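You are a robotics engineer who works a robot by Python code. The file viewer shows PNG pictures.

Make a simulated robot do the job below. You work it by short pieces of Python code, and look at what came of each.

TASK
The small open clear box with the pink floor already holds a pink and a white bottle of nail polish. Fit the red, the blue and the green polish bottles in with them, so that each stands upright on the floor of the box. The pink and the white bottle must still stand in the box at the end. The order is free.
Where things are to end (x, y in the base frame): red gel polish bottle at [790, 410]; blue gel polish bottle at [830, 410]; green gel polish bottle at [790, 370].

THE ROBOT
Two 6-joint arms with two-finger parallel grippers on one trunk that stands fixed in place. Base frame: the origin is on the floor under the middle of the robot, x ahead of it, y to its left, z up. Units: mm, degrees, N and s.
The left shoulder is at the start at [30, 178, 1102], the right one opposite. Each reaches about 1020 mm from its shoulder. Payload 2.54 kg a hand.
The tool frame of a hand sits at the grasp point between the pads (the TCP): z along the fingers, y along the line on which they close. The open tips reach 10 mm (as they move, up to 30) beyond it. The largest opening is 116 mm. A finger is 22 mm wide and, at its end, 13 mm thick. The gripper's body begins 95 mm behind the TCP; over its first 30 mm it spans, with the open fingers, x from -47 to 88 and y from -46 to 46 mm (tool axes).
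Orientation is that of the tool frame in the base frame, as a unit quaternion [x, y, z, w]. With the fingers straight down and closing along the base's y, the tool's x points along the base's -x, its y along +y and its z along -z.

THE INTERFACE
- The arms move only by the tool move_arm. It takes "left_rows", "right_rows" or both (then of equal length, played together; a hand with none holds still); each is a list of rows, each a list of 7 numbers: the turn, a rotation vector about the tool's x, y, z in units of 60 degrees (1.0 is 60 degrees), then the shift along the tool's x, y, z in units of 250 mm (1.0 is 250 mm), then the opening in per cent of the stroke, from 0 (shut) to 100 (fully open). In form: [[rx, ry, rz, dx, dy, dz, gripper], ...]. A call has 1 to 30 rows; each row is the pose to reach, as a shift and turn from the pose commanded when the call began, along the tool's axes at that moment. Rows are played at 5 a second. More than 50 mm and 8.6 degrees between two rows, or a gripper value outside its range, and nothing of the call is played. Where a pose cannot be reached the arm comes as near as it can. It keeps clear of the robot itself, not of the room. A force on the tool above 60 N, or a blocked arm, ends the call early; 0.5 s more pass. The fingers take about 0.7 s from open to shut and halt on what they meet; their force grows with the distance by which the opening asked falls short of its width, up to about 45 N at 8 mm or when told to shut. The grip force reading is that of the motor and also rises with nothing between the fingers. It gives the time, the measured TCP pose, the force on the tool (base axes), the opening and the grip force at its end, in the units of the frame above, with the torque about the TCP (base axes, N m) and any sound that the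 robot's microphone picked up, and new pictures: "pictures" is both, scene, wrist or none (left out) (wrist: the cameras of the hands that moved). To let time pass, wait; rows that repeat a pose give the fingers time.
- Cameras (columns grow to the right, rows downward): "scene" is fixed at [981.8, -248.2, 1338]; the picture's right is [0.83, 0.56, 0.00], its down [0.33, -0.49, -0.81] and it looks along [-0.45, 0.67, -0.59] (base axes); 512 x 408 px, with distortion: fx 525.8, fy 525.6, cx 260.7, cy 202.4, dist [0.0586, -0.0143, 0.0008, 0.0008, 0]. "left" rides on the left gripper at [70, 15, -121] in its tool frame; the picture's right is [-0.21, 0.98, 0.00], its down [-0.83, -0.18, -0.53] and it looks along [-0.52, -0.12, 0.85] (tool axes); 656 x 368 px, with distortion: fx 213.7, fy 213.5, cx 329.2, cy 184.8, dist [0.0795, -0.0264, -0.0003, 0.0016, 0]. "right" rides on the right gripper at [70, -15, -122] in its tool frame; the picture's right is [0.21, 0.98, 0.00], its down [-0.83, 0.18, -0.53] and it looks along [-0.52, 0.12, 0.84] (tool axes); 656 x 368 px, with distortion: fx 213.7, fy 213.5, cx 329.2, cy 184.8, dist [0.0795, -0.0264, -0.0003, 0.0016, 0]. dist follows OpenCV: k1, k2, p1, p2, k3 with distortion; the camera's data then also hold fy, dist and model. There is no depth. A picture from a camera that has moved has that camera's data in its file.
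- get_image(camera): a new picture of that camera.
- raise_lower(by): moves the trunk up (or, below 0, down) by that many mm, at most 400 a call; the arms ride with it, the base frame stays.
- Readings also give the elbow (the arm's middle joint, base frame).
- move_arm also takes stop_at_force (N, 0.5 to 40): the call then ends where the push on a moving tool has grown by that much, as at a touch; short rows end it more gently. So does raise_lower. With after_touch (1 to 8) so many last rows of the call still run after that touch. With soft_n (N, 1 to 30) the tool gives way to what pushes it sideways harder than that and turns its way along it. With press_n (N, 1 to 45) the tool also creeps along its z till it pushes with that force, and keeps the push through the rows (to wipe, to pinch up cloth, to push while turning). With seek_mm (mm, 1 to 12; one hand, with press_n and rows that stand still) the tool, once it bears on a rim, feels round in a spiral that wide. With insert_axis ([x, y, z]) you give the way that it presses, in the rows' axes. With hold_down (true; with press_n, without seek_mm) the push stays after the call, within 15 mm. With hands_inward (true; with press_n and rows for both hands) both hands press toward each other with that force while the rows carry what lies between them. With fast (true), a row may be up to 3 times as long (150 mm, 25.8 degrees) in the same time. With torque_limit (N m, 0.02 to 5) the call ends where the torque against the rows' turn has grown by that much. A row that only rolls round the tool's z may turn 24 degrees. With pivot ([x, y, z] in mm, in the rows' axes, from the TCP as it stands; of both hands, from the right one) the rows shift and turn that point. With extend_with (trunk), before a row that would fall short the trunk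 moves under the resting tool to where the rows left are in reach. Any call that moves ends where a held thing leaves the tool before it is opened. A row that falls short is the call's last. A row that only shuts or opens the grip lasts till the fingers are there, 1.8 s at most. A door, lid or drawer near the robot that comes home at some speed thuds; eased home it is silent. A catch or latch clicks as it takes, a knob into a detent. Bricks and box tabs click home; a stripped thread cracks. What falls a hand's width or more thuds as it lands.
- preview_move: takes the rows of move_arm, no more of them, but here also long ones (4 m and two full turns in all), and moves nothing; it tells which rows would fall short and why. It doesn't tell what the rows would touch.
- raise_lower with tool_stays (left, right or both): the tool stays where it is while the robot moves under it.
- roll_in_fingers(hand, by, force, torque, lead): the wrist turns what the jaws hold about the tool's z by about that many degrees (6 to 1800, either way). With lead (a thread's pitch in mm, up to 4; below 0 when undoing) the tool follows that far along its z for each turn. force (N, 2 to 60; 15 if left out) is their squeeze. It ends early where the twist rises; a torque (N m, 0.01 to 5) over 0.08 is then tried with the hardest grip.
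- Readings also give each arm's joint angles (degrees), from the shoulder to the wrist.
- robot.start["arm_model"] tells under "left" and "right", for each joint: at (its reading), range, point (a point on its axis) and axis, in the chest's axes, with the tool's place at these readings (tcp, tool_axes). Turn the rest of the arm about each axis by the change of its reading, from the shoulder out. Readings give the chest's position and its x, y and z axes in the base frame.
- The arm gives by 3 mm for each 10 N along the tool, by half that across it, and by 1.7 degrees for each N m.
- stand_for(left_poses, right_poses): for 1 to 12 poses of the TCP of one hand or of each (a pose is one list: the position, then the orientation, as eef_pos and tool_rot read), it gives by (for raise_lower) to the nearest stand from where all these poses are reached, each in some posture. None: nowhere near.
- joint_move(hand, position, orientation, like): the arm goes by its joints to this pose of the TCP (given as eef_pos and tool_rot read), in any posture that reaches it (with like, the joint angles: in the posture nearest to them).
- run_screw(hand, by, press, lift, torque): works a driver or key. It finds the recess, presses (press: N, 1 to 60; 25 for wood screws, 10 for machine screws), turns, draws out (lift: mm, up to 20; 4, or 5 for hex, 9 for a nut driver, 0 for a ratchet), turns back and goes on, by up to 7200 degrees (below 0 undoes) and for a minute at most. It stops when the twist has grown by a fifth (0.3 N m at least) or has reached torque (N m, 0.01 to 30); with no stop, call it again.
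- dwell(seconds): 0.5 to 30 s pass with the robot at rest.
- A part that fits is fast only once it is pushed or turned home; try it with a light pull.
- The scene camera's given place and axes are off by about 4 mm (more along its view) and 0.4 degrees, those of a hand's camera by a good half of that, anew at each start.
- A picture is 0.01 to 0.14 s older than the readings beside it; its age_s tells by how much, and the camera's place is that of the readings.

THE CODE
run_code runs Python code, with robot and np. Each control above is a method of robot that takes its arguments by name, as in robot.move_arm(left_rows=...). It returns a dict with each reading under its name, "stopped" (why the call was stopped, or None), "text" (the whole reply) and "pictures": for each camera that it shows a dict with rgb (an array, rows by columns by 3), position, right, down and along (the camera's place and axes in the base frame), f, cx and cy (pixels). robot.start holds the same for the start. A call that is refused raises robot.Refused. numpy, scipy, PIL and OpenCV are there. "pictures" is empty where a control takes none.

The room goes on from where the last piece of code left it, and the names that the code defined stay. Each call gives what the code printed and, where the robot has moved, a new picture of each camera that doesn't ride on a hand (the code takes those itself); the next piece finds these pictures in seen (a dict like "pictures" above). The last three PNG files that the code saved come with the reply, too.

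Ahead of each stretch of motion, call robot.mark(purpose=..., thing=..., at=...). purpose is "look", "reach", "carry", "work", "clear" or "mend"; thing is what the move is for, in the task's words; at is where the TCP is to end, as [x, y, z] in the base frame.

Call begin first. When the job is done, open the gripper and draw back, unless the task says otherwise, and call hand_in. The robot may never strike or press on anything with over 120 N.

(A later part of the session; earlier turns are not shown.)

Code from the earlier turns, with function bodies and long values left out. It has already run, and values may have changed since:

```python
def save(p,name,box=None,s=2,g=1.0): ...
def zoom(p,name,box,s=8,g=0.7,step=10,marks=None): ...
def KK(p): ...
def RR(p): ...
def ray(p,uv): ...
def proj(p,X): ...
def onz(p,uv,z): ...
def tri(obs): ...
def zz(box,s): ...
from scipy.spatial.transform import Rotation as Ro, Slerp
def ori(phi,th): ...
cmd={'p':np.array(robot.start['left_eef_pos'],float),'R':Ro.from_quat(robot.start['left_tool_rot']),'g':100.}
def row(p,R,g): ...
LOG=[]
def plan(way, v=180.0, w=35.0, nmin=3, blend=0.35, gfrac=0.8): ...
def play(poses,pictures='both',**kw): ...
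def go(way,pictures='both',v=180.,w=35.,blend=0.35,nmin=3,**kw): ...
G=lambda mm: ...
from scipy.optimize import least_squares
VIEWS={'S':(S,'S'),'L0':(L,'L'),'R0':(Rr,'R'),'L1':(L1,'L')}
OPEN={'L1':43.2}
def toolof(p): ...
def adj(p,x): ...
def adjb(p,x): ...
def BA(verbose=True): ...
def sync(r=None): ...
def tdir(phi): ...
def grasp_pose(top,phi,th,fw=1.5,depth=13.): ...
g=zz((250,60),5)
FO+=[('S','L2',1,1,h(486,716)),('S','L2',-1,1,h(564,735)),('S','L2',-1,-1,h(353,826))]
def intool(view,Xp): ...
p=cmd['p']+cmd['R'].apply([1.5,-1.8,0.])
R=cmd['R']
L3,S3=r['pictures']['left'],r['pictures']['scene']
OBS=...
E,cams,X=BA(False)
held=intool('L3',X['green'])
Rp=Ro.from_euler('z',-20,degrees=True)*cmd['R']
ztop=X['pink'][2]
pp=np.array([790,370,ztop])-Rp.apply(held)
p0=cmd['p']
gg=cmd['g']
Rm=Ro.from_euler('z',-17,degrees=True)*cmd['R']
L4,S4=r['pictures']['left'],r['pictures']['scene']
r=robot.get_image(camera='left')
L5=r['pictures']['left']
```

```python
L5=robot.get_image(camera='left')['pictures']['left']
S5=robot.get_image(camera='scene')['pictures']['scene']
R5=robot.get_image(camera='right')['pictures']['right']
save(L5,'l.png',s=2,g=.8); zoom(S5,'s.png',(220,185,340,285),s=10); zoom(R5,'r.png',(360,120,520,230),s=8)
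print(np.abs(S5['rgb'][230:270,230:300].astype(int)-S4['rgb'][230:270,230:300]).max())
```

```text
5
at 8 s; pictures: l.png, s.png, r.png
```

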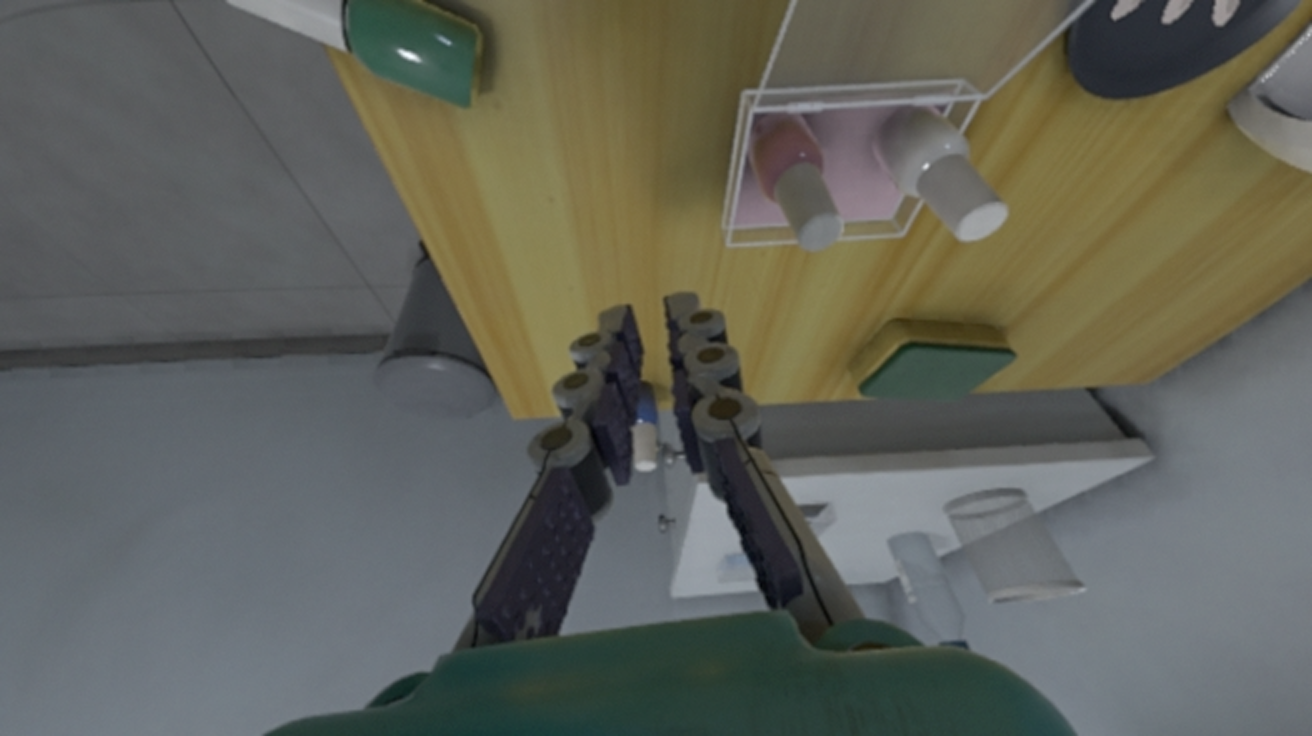

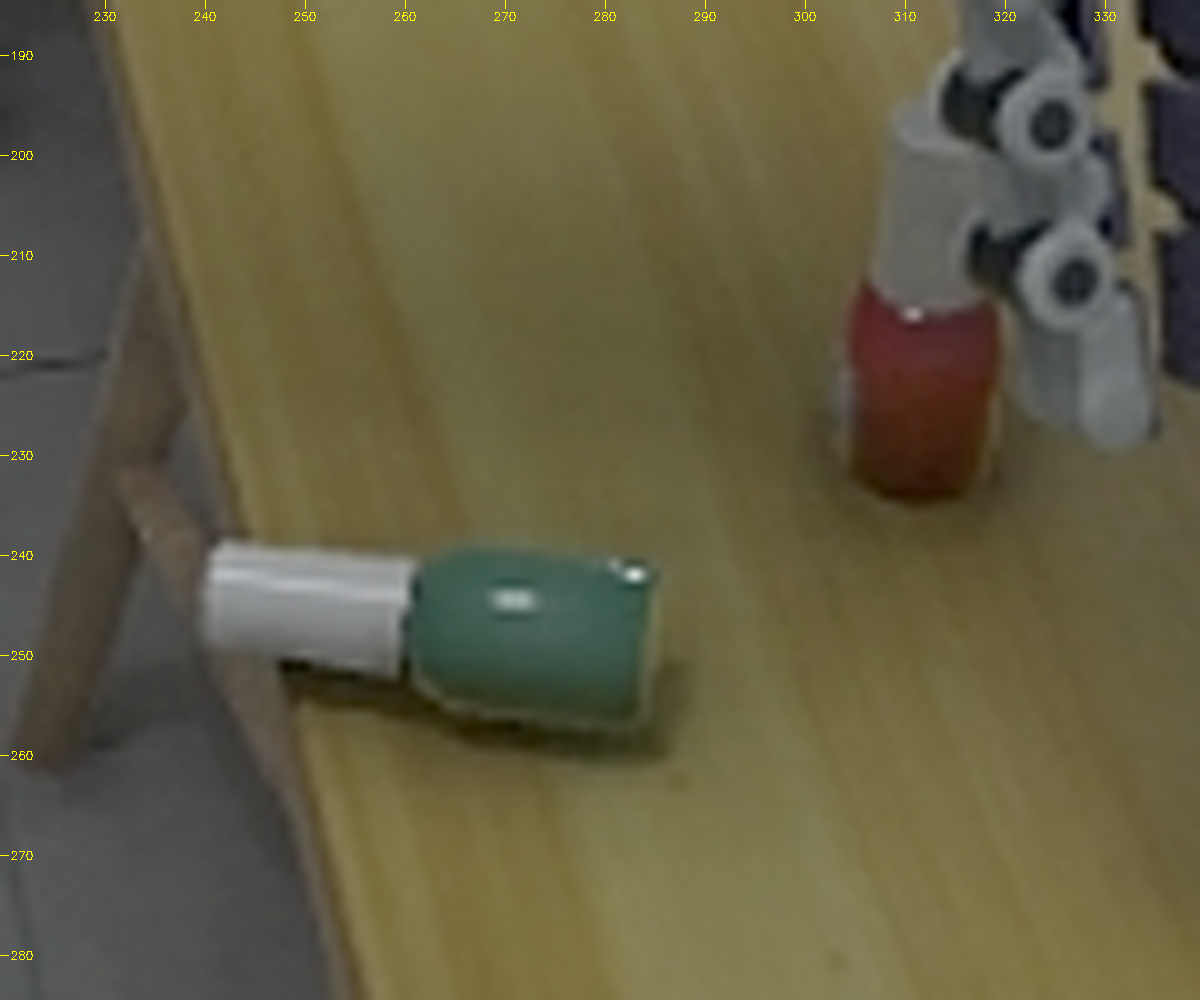

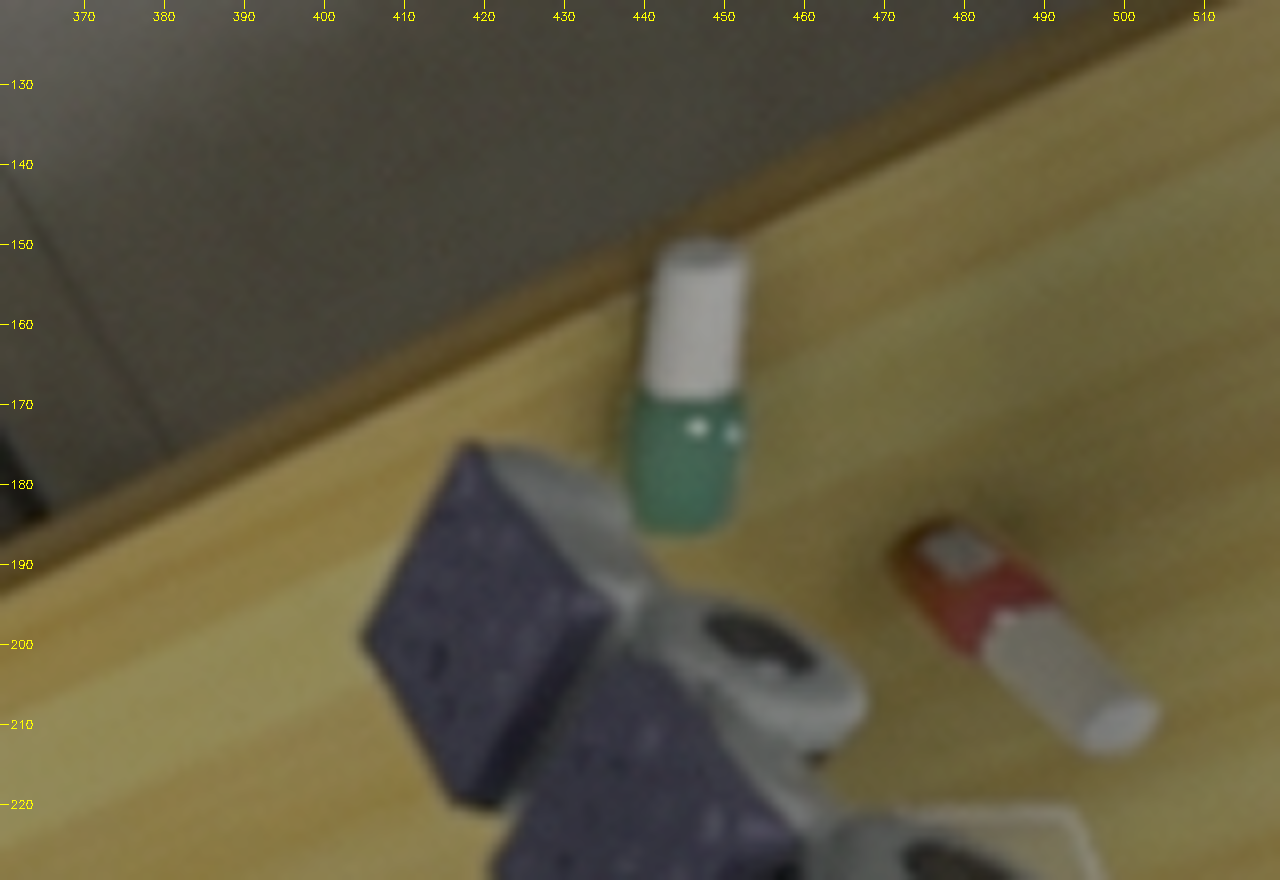

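```python
k4=zz((230,20),5)
VIEWS['L4']=(L4,'L'); OPEN['L4']=12.0
OBS+=[('pink','L4',k4(902,480)),('boxBL0','L4',k4(710,131)),('boxBL1','L4',k4(729,178)),('boxFR1','L4',k4(1108,488)),('boxFR0','L4',k4(1082,444)),('boxFL0','L4',k4(658,470)),('boxFL1','L4',k4(672,514)),('white','L4',(981/2-.5,221/2-.5))]
FO+=[('L4','L4',1,-1,k4(427,661)),('L4','L4',1,1,k4(508,642))]
E,cams,X=BA()
Sc=cams['S']; Rc=adj(R5,E['R']); s5=zz((220,185),10); r5=zz((360,120),8)
print('cap top',tri([(Sc,s5(211,594)),(Rc,r5(703,254))]))
print('cap base',tri([(Sc,s5(408,617)),(Rc,r5(693,386))]))
for z in (752,754,756):
    print(z,[onz(Sc,s5(*q),z).round(1) for q in [(211,594),(408,617),(654,644)]], onz(cams['L4'],(470/2,64/2),z).round(1))
print('edge',[onz(Sc,s5(*q),740).round(1) for q in [(118,20),(232,480),(298,720),(415,1190)]])
zoom(L5,'l.png',(105,0,255,70),s=9,g=.8); zoom(S5,'s.png',(234,230,294,266),s=22,step=5); zoom(L3,'l3.png',(360,0,480,135),s=8,g=.6)
```

```text
cost 29.71809415185363 113 finger [10.7 28.7]
{'S': array([3.89, 0.26, 7.01, 0.53, 0.  , 0.44]), 'L': array([ 1.45, -1.85, -2.64, -0.16, -0.09, -0.19]), 'R': array([0.41, 0.52, 3.09, 0.1 , 0.11, 0.18])}
[[-0.23  0.15 -0.16  0.03  0.06 -0.03]
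 [-0.2   0.75 -0.2  -0.07 -0.04 -0.07]
 [ 0.13 -0.72 -0.05  0.01 -0.03  0.01]
 [ 0.38  0.28  0.16  0.02  0.    0.05]
 [-0.25 -0.67  0.4   0.03  0.01 -0.  ]]
blue [868.5 192.5 811.8]
boxBL0 [739.5 390.9 739.8]
boxBL1 [739.9 390.6 756.1]
boxFL0 [788.6 343.  739.8]
boxFL1 [788.7 343.7 756.1]
boxFR0 [857.2 414.7 739.8]
boxFR1 [856.8 414.2 756. ]
green [663.3 327.1 812.2]
lidL [696.  433.4 793. ]
lidR [763.7 502.9 793. ]
pink [765.6 390.8 815.4]
red [656.1 404.6 812.1]
white [808.4 435.3 815.3]
[]
[ 1.5 -0.   0.6 -0.  -1.2  0.6 -0.4 -0.1 -1.3 -0.1  0.4 -0.4 -0.3 -0.6
 -1.6  0.5  1.3 -0.2  0.7 -0.9 -0.5  0. ]
cap top (array([583.8, 292.9, 752. ]), [0.0, 0.0])
cap base (array([615.6, 305.7, 754.4]), [0.9, 0.9])
752 [array([583.8, 292.9, 752. ]), array([614.3, 306.8, 752. ]), array([651.6, 324.3, 752. ])] [650.5 322.1 752. ]
754 [array([585.2, 291. , 754. ]), array([615.5, 304.9, 754. ]), array([652.8, 322.3, 754. ])] [650.4 322.9 754. ]
756 [array([586.5, 289.2, 756. ]), array([616.8, 303. , 756. ]), array([653.9, 320.4, 756. ])] [650.3 323.8 756. ]
edge [array([460. , 432.5, 740. ]), array([560.9, 330.6, 740. ]), array([606.1, 286.4, 740. ]), array([680.2, 211.5, 740. ])]
at 8 s; pictures: l.png, s.png, l3.png
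```

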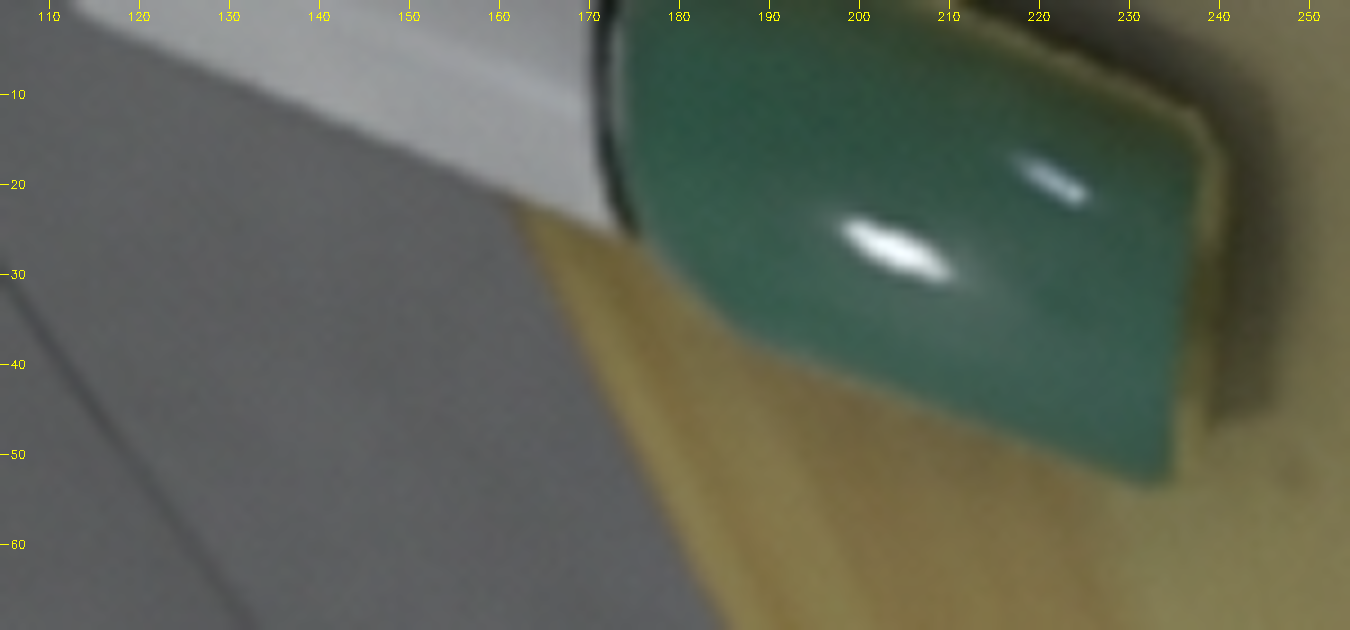

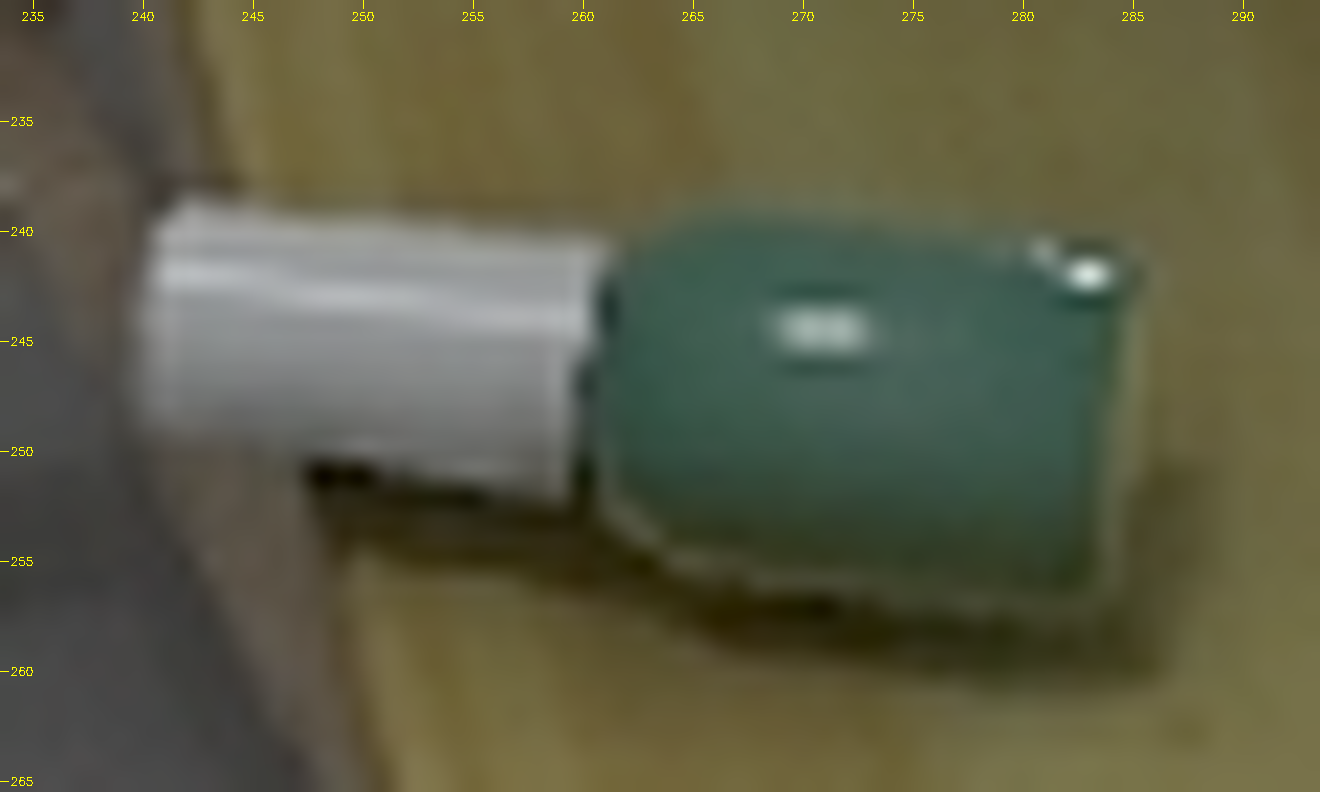

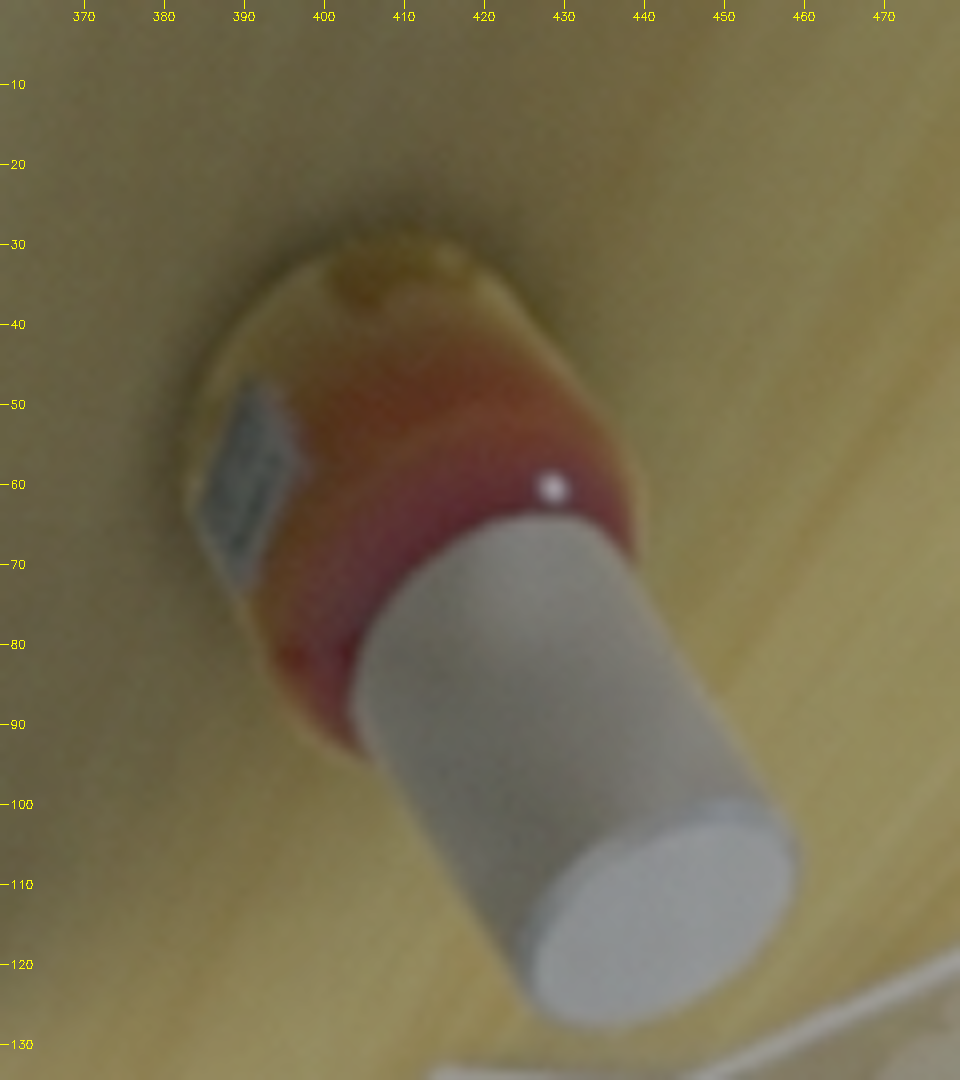

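```python
sync()
psi=24.8; bot=np.array([652.3,323.3,753.0])
Rl=ori(psi,63); zl=Rl.apply([0,0,1])
gl=bot-21.5*tdir(psi)-29*zl
print(gl)
pre=gl+[0,0,36]-10*tdir(psi)
poses=plan([(pre,Rl,G(50))],v=150,w=36)
print(len(poses),robot.preview_move(left_rows=[row(*x) for x in poses])['text'])
Rf=ori(139.6,-27)
pf=np.array([790,370,741.4+21.5])-29*Rf.apply([0,0,1]); print(pf)
seq=[(pre,Rl,40),(gl,Rl,40),(gl+[40,20,25],Rl,0),((700,325,820),ori(70,15),0),(pf+[5,-10,40],Rf,0),(pf,Rf,0)]
print(robot.preview_move(left_rows=[row(*x) for x in seq])['text'])
print(np.degrees((Rl.inv()*Rf).magnitude()))
sl=Slerp([0,1],Ro.concatenate([Rl,Rf]))
for t in np.linspace(0,1,6): print(t,sl(t).apply([0,0,1]).round(2),sl(t).apply([-.454,0,.891]).round(2),sl(t).apply([88,0,-95]).round())
```

```text
[609.32655019 303.44347851 766.16572449]
13 left hand would fall short: row 8, 9, 10, 11, 12, 13 (row 8: joint 3 at its end (1 is at the shoulder); short by 8.0 mm and 4.0 degrees; no clear posture reaches the last pose from here; it does with the tool turned by [-13.0, 27.0, 0.0] degrees about the base axes; with extend_with the robot looks for a place from which the rows are in reach)
[779.97379645 378.53296806 788.7391892 ]
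left hand would fall short: row 1, 2, 3, 4 (row 1: joint 3 at its end (1 is at the shoulder); short by 60.0 mm and 28.0 degrees; another posture of the arm reaches the last pose; with extend_with the robot looks for a place from which the rows are in reach)
135.2126296605079
0.0 [ 0.81  0.37 -0.45] [0.91 0.42 0.  ] [-113.  -52.  -35.]
0.2 [ 0.66  0.4  -0.63] [ 0.74  0.63 -0.23] [-92. -91.  -4.]
0.4 [ 0.51  0.33 -0.79] [ 0.52  0.69 -0.51] [ -60. -109.   36.]
0.6000000000000001 [ 0.4   0.16 -0.9 ] [ 0.29  0.59 -0.76] [ -25. -101.   77.]
0.8 [ 0.34 -0.07 -0.94] [ 0.1   0.34 -0.94] [  7. -71. 108.]
1.0 [ 0.35 -0.29 -0.89] [-0.  0. -1.] [ 27. -23. 125.]
at 8 s; pictures: scene
```

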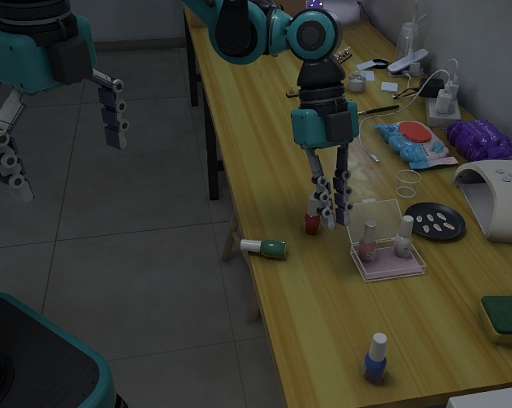

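```python
def pq(p,R): return [float(x) for x in p]+[float(x) for x in R.as_quat()]
for th in (65,63,60,57,55,50,45):
    Rl_=ori(psi,th); gl_=bot-21.5*tdir(psi)-29*Rl_.apply([0,0,1])
    Rf_=ori(139.6,th-90); pf_=np.array([790,370,741.4+21.5])-29*Rf_.apply([0,0,1])
    print(th,robot.stand_for(left_poses=[pq(gl_,Rl_)])['text'],'|',robot.stand_for(left_poses=[pq(gl_,Rl_),pq(gl_+[-10,-4,36],Rl_),pq(pf_,Rf_),pq(pf_+[0,0,45],Rf_)])['text'])
for r in [robot.start]+LOG:
    w=np.array(r['left_eef_pos'])-245*Ro.from_quat(r['left_tool_rot']).apply([0,0,1])-np.array(r['chest position'])-[27.5,177,1.6]
    el=np.array(r['left_elbow'])-np.array(r['chest position'])-[27.5,177,1.6]
    print(r['left_joint angles'],np.hypot(*w[:2]).round(),w[2].round(),np.hypot(*el[:2]).round(),el[2].round())
```

```text
65 by: None | by: None
63 by: None | by: None
60 by: None | by: None
57 by: None | by: None
55 by: None | by: None
50 by: None | by: None
45 by: -100.0 | by: -100.0
[26.4, -2.0, 0.0, 122.3, 0.0, 89.9, -26.4] 366.0 176.0 12.0 350.0
[19.9, 43.1, 0.0, 142.2, 14.7, 73.0, -42.0] 545.0 -5.0 241.0 259.0
[18.7, 53.2, 0.0, 144.1, 14.6, 73.6, -42.7] 578.0 -57.0 281.0 212.0
[18.7, 53.0, 0.0, 144.6, 14.6, 73.3, -42.8] 575.0 -59.0 282.0 212.0
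[18.1, 55.8, 0.0, 128.5, 17.1, 76.0, -52.2] 650.0 -10.0 290.0 200.0
at 8 s; pictures: scene
```

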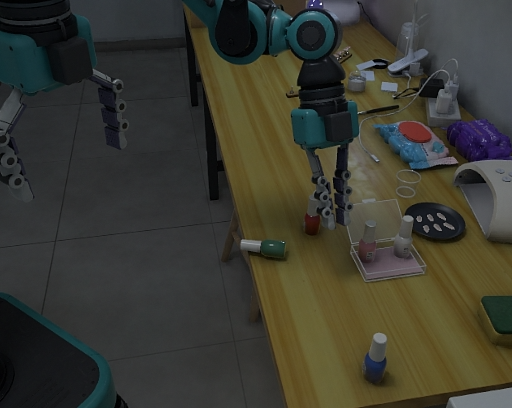

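```python
up=np.array([0,0,148.])
for th in (60,58,56,55,53):
    Rl_=ori(psi,th); gl_=bot-22*tdir(psi)-Rl_.apply([-1.5,0,29])
    Rf_=ori(139.6,th-90); pf_=np.array([790,370,741.4+22])-Rf_.apply([-1.5,0,29])
    seq=[(cmd['p']+up,cmd['R'],40),(gl_+up+[-5,-2,36],Rl_,40),(gl_+up,Rl_,40),(gl_+up+[40,20,25],Rl_,0),(pf_+up+[-30,-40,50],Rf_,0),(pf_+up+[5,-10,50],Rf_,0),(pf_+up,Rf_,0)]
    print(th,robot.preview_move(left_rows=[row(*x) for x in seq])['text'])
for name,p,ph,ths in [('red hi',(787,408,920),46,(10,15,20)),('blue pick',(862,194,870),-15,(20,25,30)),('blue place hi',(825,414,870),-30,(25,30,35))]:
    for th in ths:
        print(name,ph,th,robot.preview_move(left_rows=[row(p+up,ori(ph,th),40)])['text'][:150])
```

```text
60 left hand would fall short: row 3 (row 3: joint 3 at its end (1 is at the shoulder); short by 32.0 mm and 0.0 degrees; another posture of the arm reaches the last pose; with extend_with the robot looks for a place from which the rows are in reach)
58 left hand would fall short: row 3 (row 3: joint 3 at its end (1 is at the shoulder); short by 19.0 mm and 0.0 degrees; another posture of the arm reaches the last pose; with extend_with the robot looks for a place from which the rows are in reach)
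56 left hand would fall short: row 3 (row 3: joint 3 at its end (1 is at the shoulder); short by 4.0 mm and 0.0 degrees; another posture of the arm reaches the last pose; with extend_with the robot looks for a place from which the rows are in reach)
55 every row is in reach
53 every row is in reach
red hi 46 10 left hand would fall short: row 1 (row 1: the arm is stretched; short by 6.0 mm and 2.0 degrees; the last pose is in reach with the trunk moved by 50.
red hi 46 15 every row is in reach
red hi 46 20 every row is in reach
blue pick -15 20 every row is in reach
blue pick -15 25 every row is in reach
blue pick -15 30 every row is in reach
blue place hi -30 25 every row is in reach
blue place hi -30 30 every row is in reach
blue place hi -30 35 every row is in reach
at 8 s; pictures: scene
```

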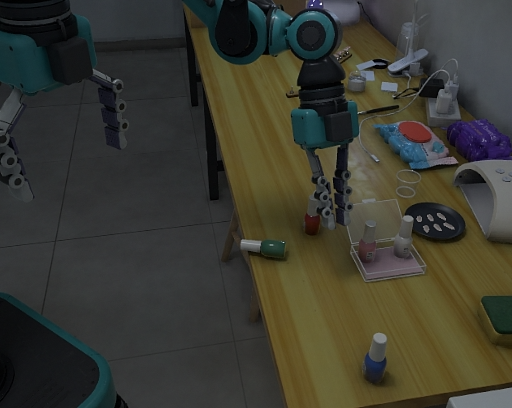

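```python
Rl=ori(psi,54); gl=bot-22*tdir(psi)-Rl.apply([-1.5,0,29])
robot.mark(purpose='mend',thing='green gel polish bottle',at=[float(x) for x in gl.round()])
r=robot.raise_lower(by=-150,tool_stays='left'); LOG.append(r); print(r['text']); sync()
pre=gl+[0,0,32]-5*tdir(psi)
poses=plan([(pre,Rl,G(52))],v=150,w=36)
print(len(poses),robot.preview_move(left_rows=[row(*x) for x in poses]+[row(gl,Rl,40),row(gl-[0,0,4],Rl,40)])['text'])
```

```text
t: 11.1
left_eef_pos: [726.7, 333.8, 866.7]
left_tool_rot: [0.269, 0.944, -0.051, 0.183]
left_force: [-0.3, 0.1, 0.7]
left_torque: [-0.02, -0.04, 0.01]
left_opening: 12.0
left_grip_force: 0.1
left_joint angles: [18.2, 43.0, 0.0, 110.2, 17.1, 75.8, -52.2]
left_elbow: [260.5, 254.9, 1210.6]
right_eef_pos: [535.8, 49.4, 873.7]
right_tool_rot: [0.0, 1.0, -0.001, -0.001]
right_force: [-0.4, 0.1, -0.1]
right_torque: [0.01, 0.02, 0.02]
right_opening: 115.7
right_grip_force: 0.0
right_joint angles: [-24.3, 26.8, 0.0, 116.7, -0.1, 89.9, 24.3]
right_elbow: [176.0, -113.8, 1263.4]
trunk travel left (down, up): [0.0, 540.0]
chest position: [2.7, 2.4, 950.5]
chest axes: [[1.0, 0.0, -0.0034], [0.0, 1.0, -0.0012], [0.0034, 0.0012, 1.0]]
12 every row is in reach
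at 11 s; pictures: scene
```

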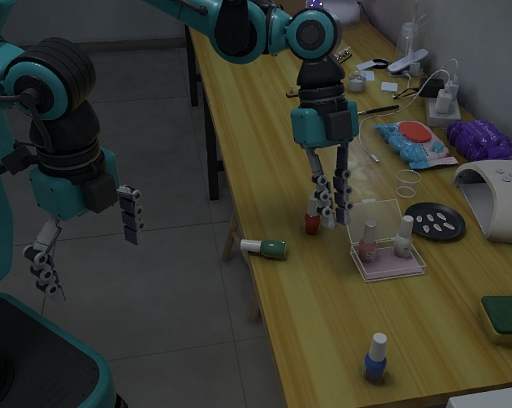

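```python
r=play(poses)
L6,S6=r['pictures']['left'],r['pictures']['scene']; print(r['left_joint angles'])
PROF=[(0,13),(1.5,14),(16,14),(31,14),(36,12.6),(40,9.8),(41,9.5),(57,9),(73,8.5),(74,7.7)]
def bottle_pts(b,ax,n=24):
    ax=np.array(ax,float)/np.linalg.norm(ax); e1=np.cross(ax,[0.1,1,0.05]); e1/=np.linalg.norm(e1); e2=np.cross(ax,e1)
    return np.array([b+h_*ax+r_*(np.cos(t)*e1+np.sin(t)*e2) for h_,r_ in PROF for t in np.linspace(0,2*np.pi,n,endpoint=False)])
bp=bottle_pts(bot,-tdir(psi))
save(L6,'lf.png',s=2,g=.8)
zoom(L6,'l.png',(260,80,460,230),s=6,g=.8,marks=proj(adj(L6,E['L']),np.r_[np.array(list(X.values())),bp])); zoom(S6,'s.png',(190,160,330,275),s=9,marks=proj(cams['S'],bp))
```

```text
t 14.0 stop None pos [606.2, 300.3, 798.9] aim [605.7 301.8 800.8] rot err [-0.35  0.01 -0.22] F [0.5, 0.2, 0.4] open 51.8 grip 0.0
  > left joints allow a turn about the tool's z of: [200.0, -140.0]
[5.7, 31.2, 0.0, 160.1, -23.9, 40.0, 30.3]
at 14 s; pictures: scene, lf.png, l.png, s.png
```

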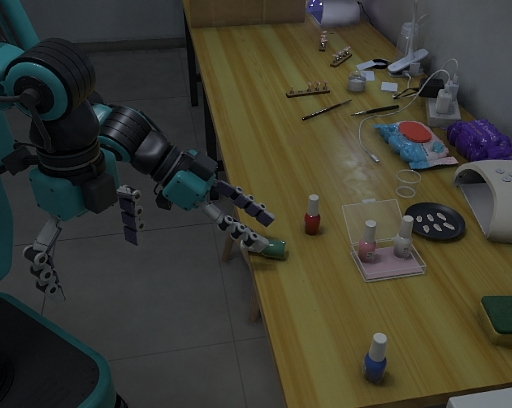

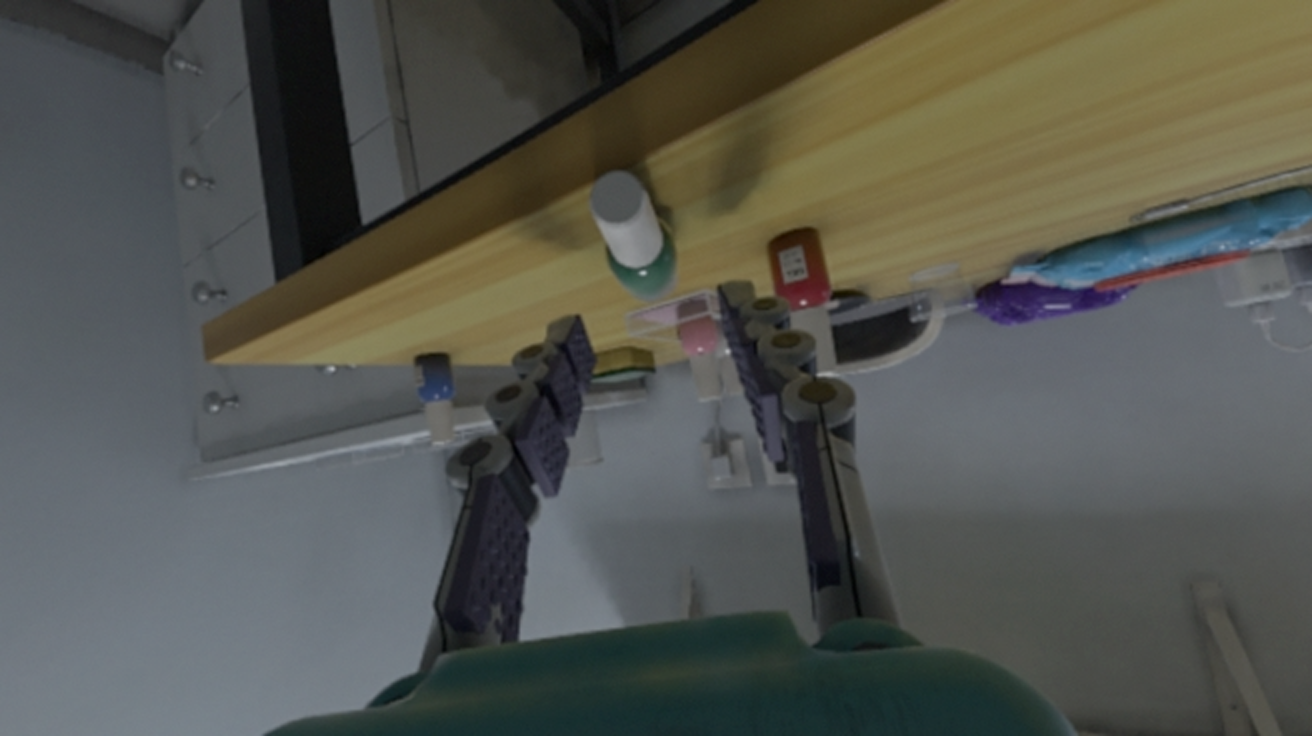

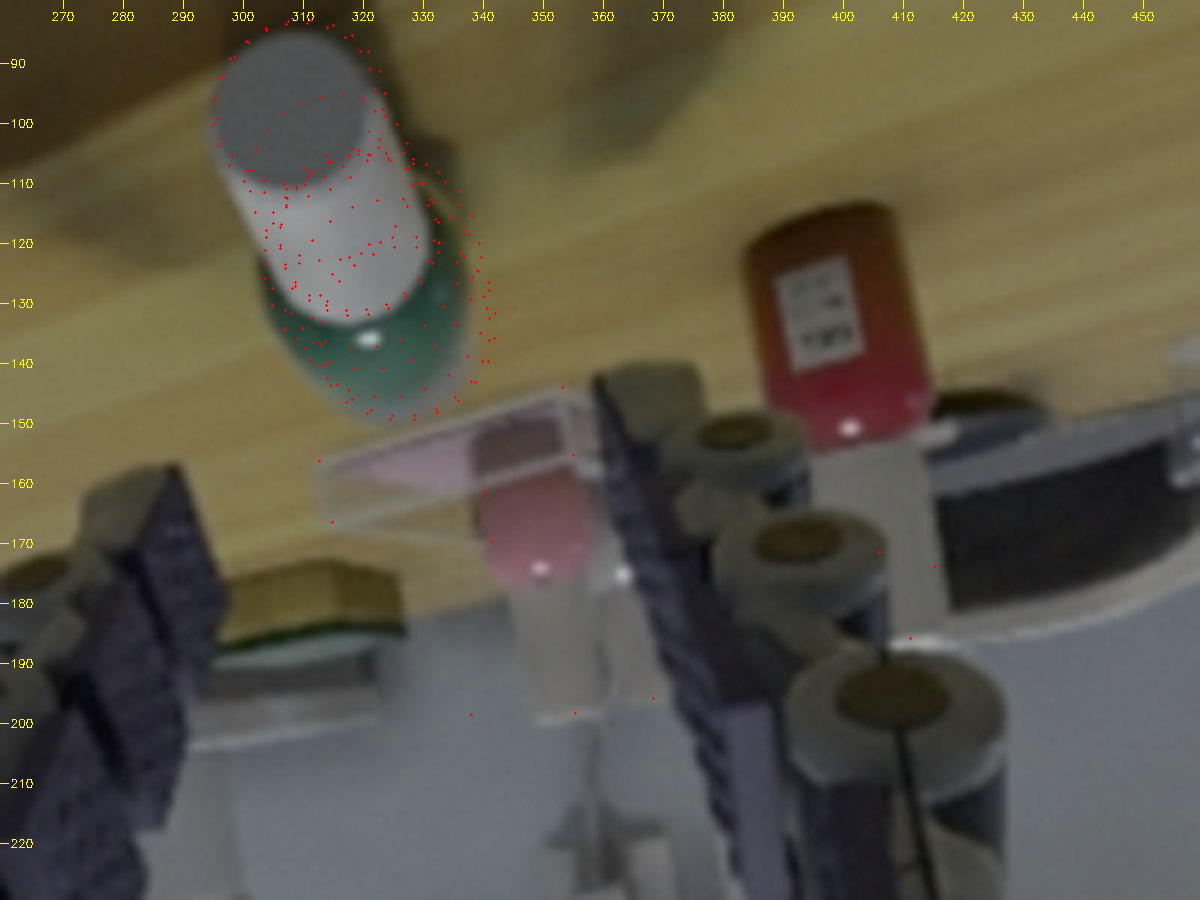

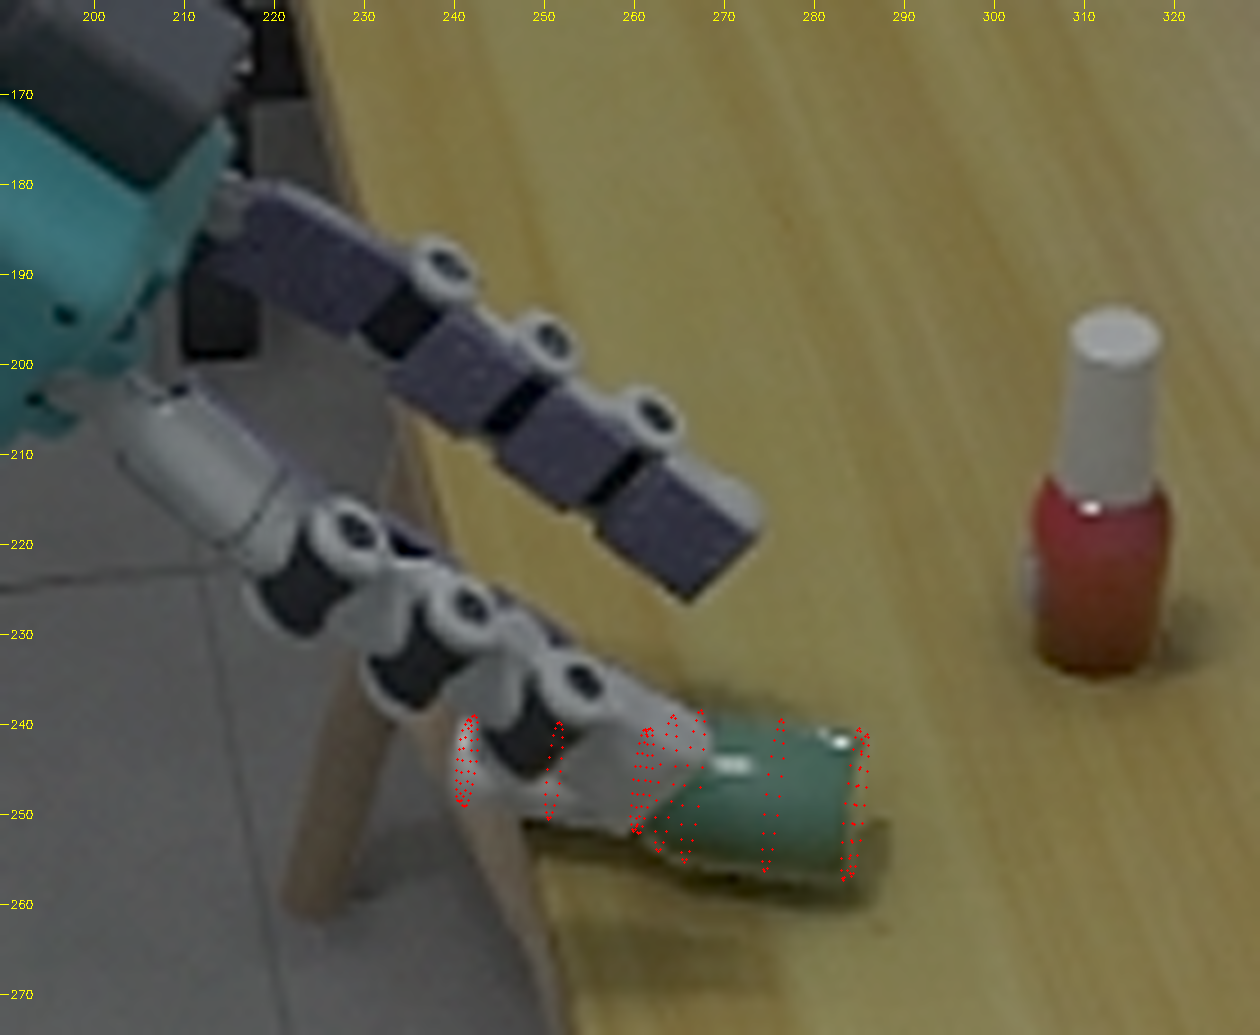

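```python
k6=zz((260,80),6); s6=zz((190,160),9); s55=zz((234,230),22)
VIEWS['L6']=(L6,'L'); OPEN['L6']=51.8
OBS+=[('pink','L6',k6(571,717)),('boxBL0','L6',k6(560,391)),('boxFL0','L6',k6(319,466)),('boxFL1','L6',k6(330,526)),
('gtop','L6',k6(290,112)),('gtop','S',s55(163,317)),('gbase','L6',k6(351,246)),('gbase','S',s55(585,368)),('gtop','R0',r5(703,254)),('gbase','R0',r5(693,386))]
E,cams,X=BA()
for q,sx in (((688,604),1),((758,537),-1)):
    tp,Rt=toolof(L6); o,dd=ray(cams['S'],s6(*q)); o=Rt.T@(o-tp); dd=Rt.T@dd; print('tip',o+dd*(25.9-o[1])/dd[1])
for q in ((597,535),(660,462)):
    tp,Rt=toolof(L6); o,dd=ray(cams['S'],s6(*q)); o=Rt.T@(o-tp); dd=Rt.T@dd; print('padtop',o+dd*(25.9-o[1])/dd[1])
for z in (752,753,754): print(onz(cams['S'],s55(1127,428),z))
zoom(L6,'l.png',(285,78,350,158),s=14,g=.6,step=5)
```

```text
cost 36.79637883523539 127 finger [10.7 28.3]
{'S': array([ 3.85,  0.66,  7.89,  0.48, -0.01,  0.41]), 'L': array([ 1.4 , -1.67, -2.61, -0.17, -0.1 , -0.23]), 'R': array([-0.18,  0.4 ,  2.91,  0.13,  0.09,  0.22])}
[[-0.19  0.12 -0.13  0.02  0.05 -0.04]
 [-0.13  0.67 -0.17 -0.08 -0.05 -0.08]
 [ 0.19 -0.8   0.05  0.01 -0.04  0.  ]
 [ 0.43  0.21  0.26  0.02 -0.01  0.04]
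 [-0.25 -0.8   0.45  0.03  0.01 -0.01]
 [-0.23  0.45 -0.29 -0.02  0.03  0.03]]
blue [868.2 192.5 812.2]
boxBL0 [739.4 390.8 740.4]
boxBL1 [739.8 390.5 756.6]
boxFL0 [788.3 343.  740.4]
boxFL1 [788.5 343.6 756.7]
boxFR0 [856.9 414.5 740.4]
boxFR1 [856.6 414.  756.6]
gbase [615.5 305.7 754.3]
green [663.2 327.  812.6]
gtop [584.8 292.  753.7]
lidL [696.  433.2 793.5]
lidR [763.6 502.5 793.4]
pink [765.6 390.6 815.8]
red [656.1 404.5 812.5]
white [808.3 435.1 815.8]
[('gbase', 'R0', array([-0.7, -2.2]))]
[ 1.4  0.   0.5 -0.  -1.1  0.5 -0.5 -0.1 -1.4 -0.1  0.2 -0.4 -0.4 -0.6
 -1.6  0.5  1.2 -0.1  0.7 -1.  -0.5 -0. ]
tip [ 9.77654593 25.9        25.45372409]
tip [-11.93814825  25.9         25.41064109]
padtop [ 8.60596663 25.9         3.36361656]
padtop [-13.15112622  25.9          1.86367276]
[651.13363995 324.58285057 752.        ]
[651.70271807 323.60894055 753.        ]
[652.27179619 322.63503053 754.        ]
at 14 s; pictures: l.png
```

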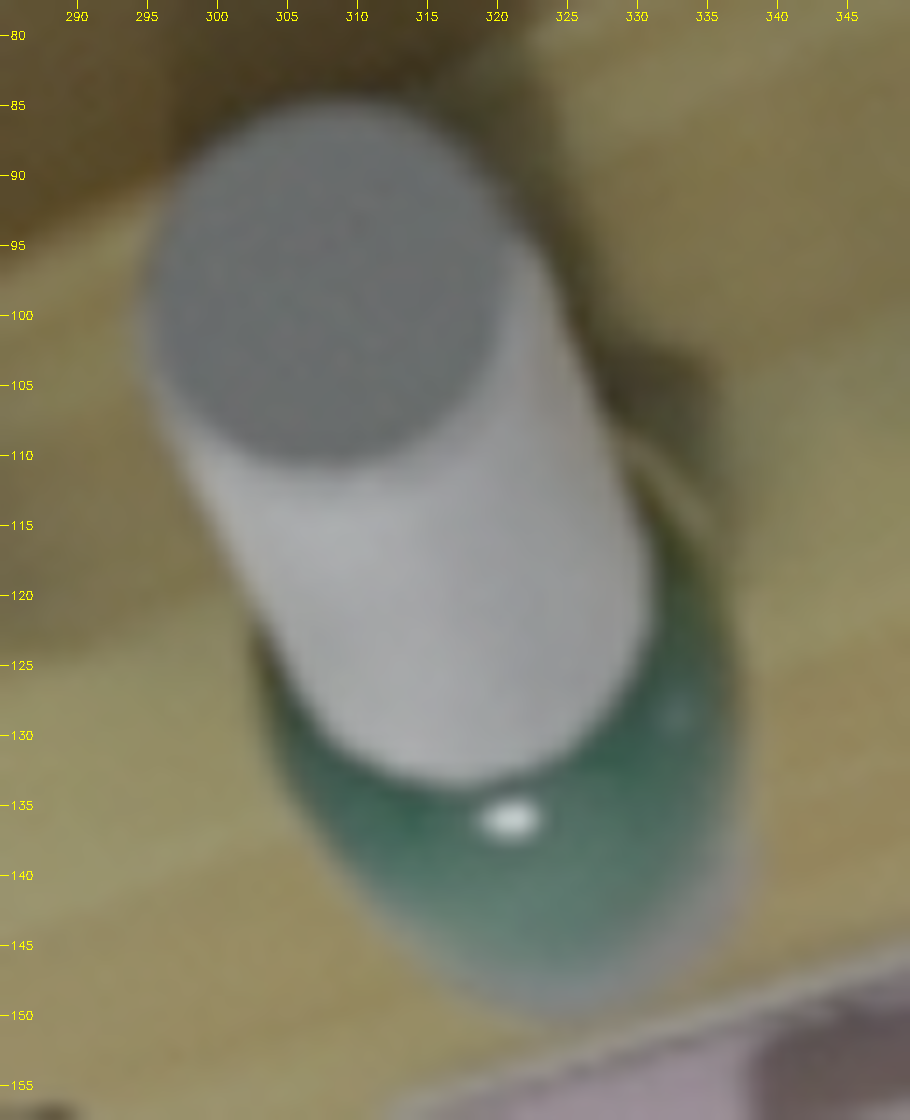

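```python
def pnp(p,obs,verbose=True):
    # correct the tool pose of one hand picture from known points
    def res(x):
        q=adj(adjb(p,x),E['L'])
        return np.r_[np.concatenate([(proj(q,X[k] if isinstance(k,str) else k)[0]-uv)/0.4 for k,uv in obs]),x/[.7,.7,.7,.1,.1,.1]]
    s=least_squares(res,np.zeros(6)); b_=adjb(p,s.x); tp,Rt=toolof(b_)
    if verbose: print('pnp',s.x.round(2),'cost',round(s.cost,1),'tcp',tp.round(1))
    return adj(b_,E['L']),tp,Ro.from_matrix(Rt)
q6,tp,Rt=pnp(L6,[(k,uv) for k,v,uv in OBS if v=='L6']); cmd['p'],cmd['R']=tp,Rt
psi=24.3; bot=np.array([652.3,322.6,754.1]); Rl=ori(psi,54); gl=bot-21.5*tdir(psi)-Rl.apply([-1.5,0,28.5])
robot.mark(purpose='mend',thing='green gel polish bottle',at=[float(x) for x in gl.round()])
r=go([(gl,Rl,G(44))],v=60)
L7,S7=r['pictures']['left'],r['pictures']['scene']; print(r['left_joint angles'])
bp=bottle_pts(bot,-tdir(psi))
zoom(L7,'l.png',(260,100,430,230),s=7,g=.7,marks=proj(adj(L7,E['L']),np.array(list(X.values())))); zoom(S7,'s.png',(210,190,330,285),s=10)
```

```text
pnp [-0.21  0.44 -0.31 -0.02  0.04  0.01] cost 1.1 tcp [606.9 300.9 799.5]
t 15.6 stop None pos [608.8, 305.1, 770.5] aim [610.9 303.9 769.6] rot err [-0.12  0.16  0.29] F [1.7, 0.0, -0.3] open 46.1 grip 0.0
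  > left joints allow a turn about the tool's z of: [200.0, -140.0]
[6.3, 37.5, 0.0, 165.0, -23.3, 39.8, 29.4]
at 16 s; pictures: scene, l.png, s.png
```

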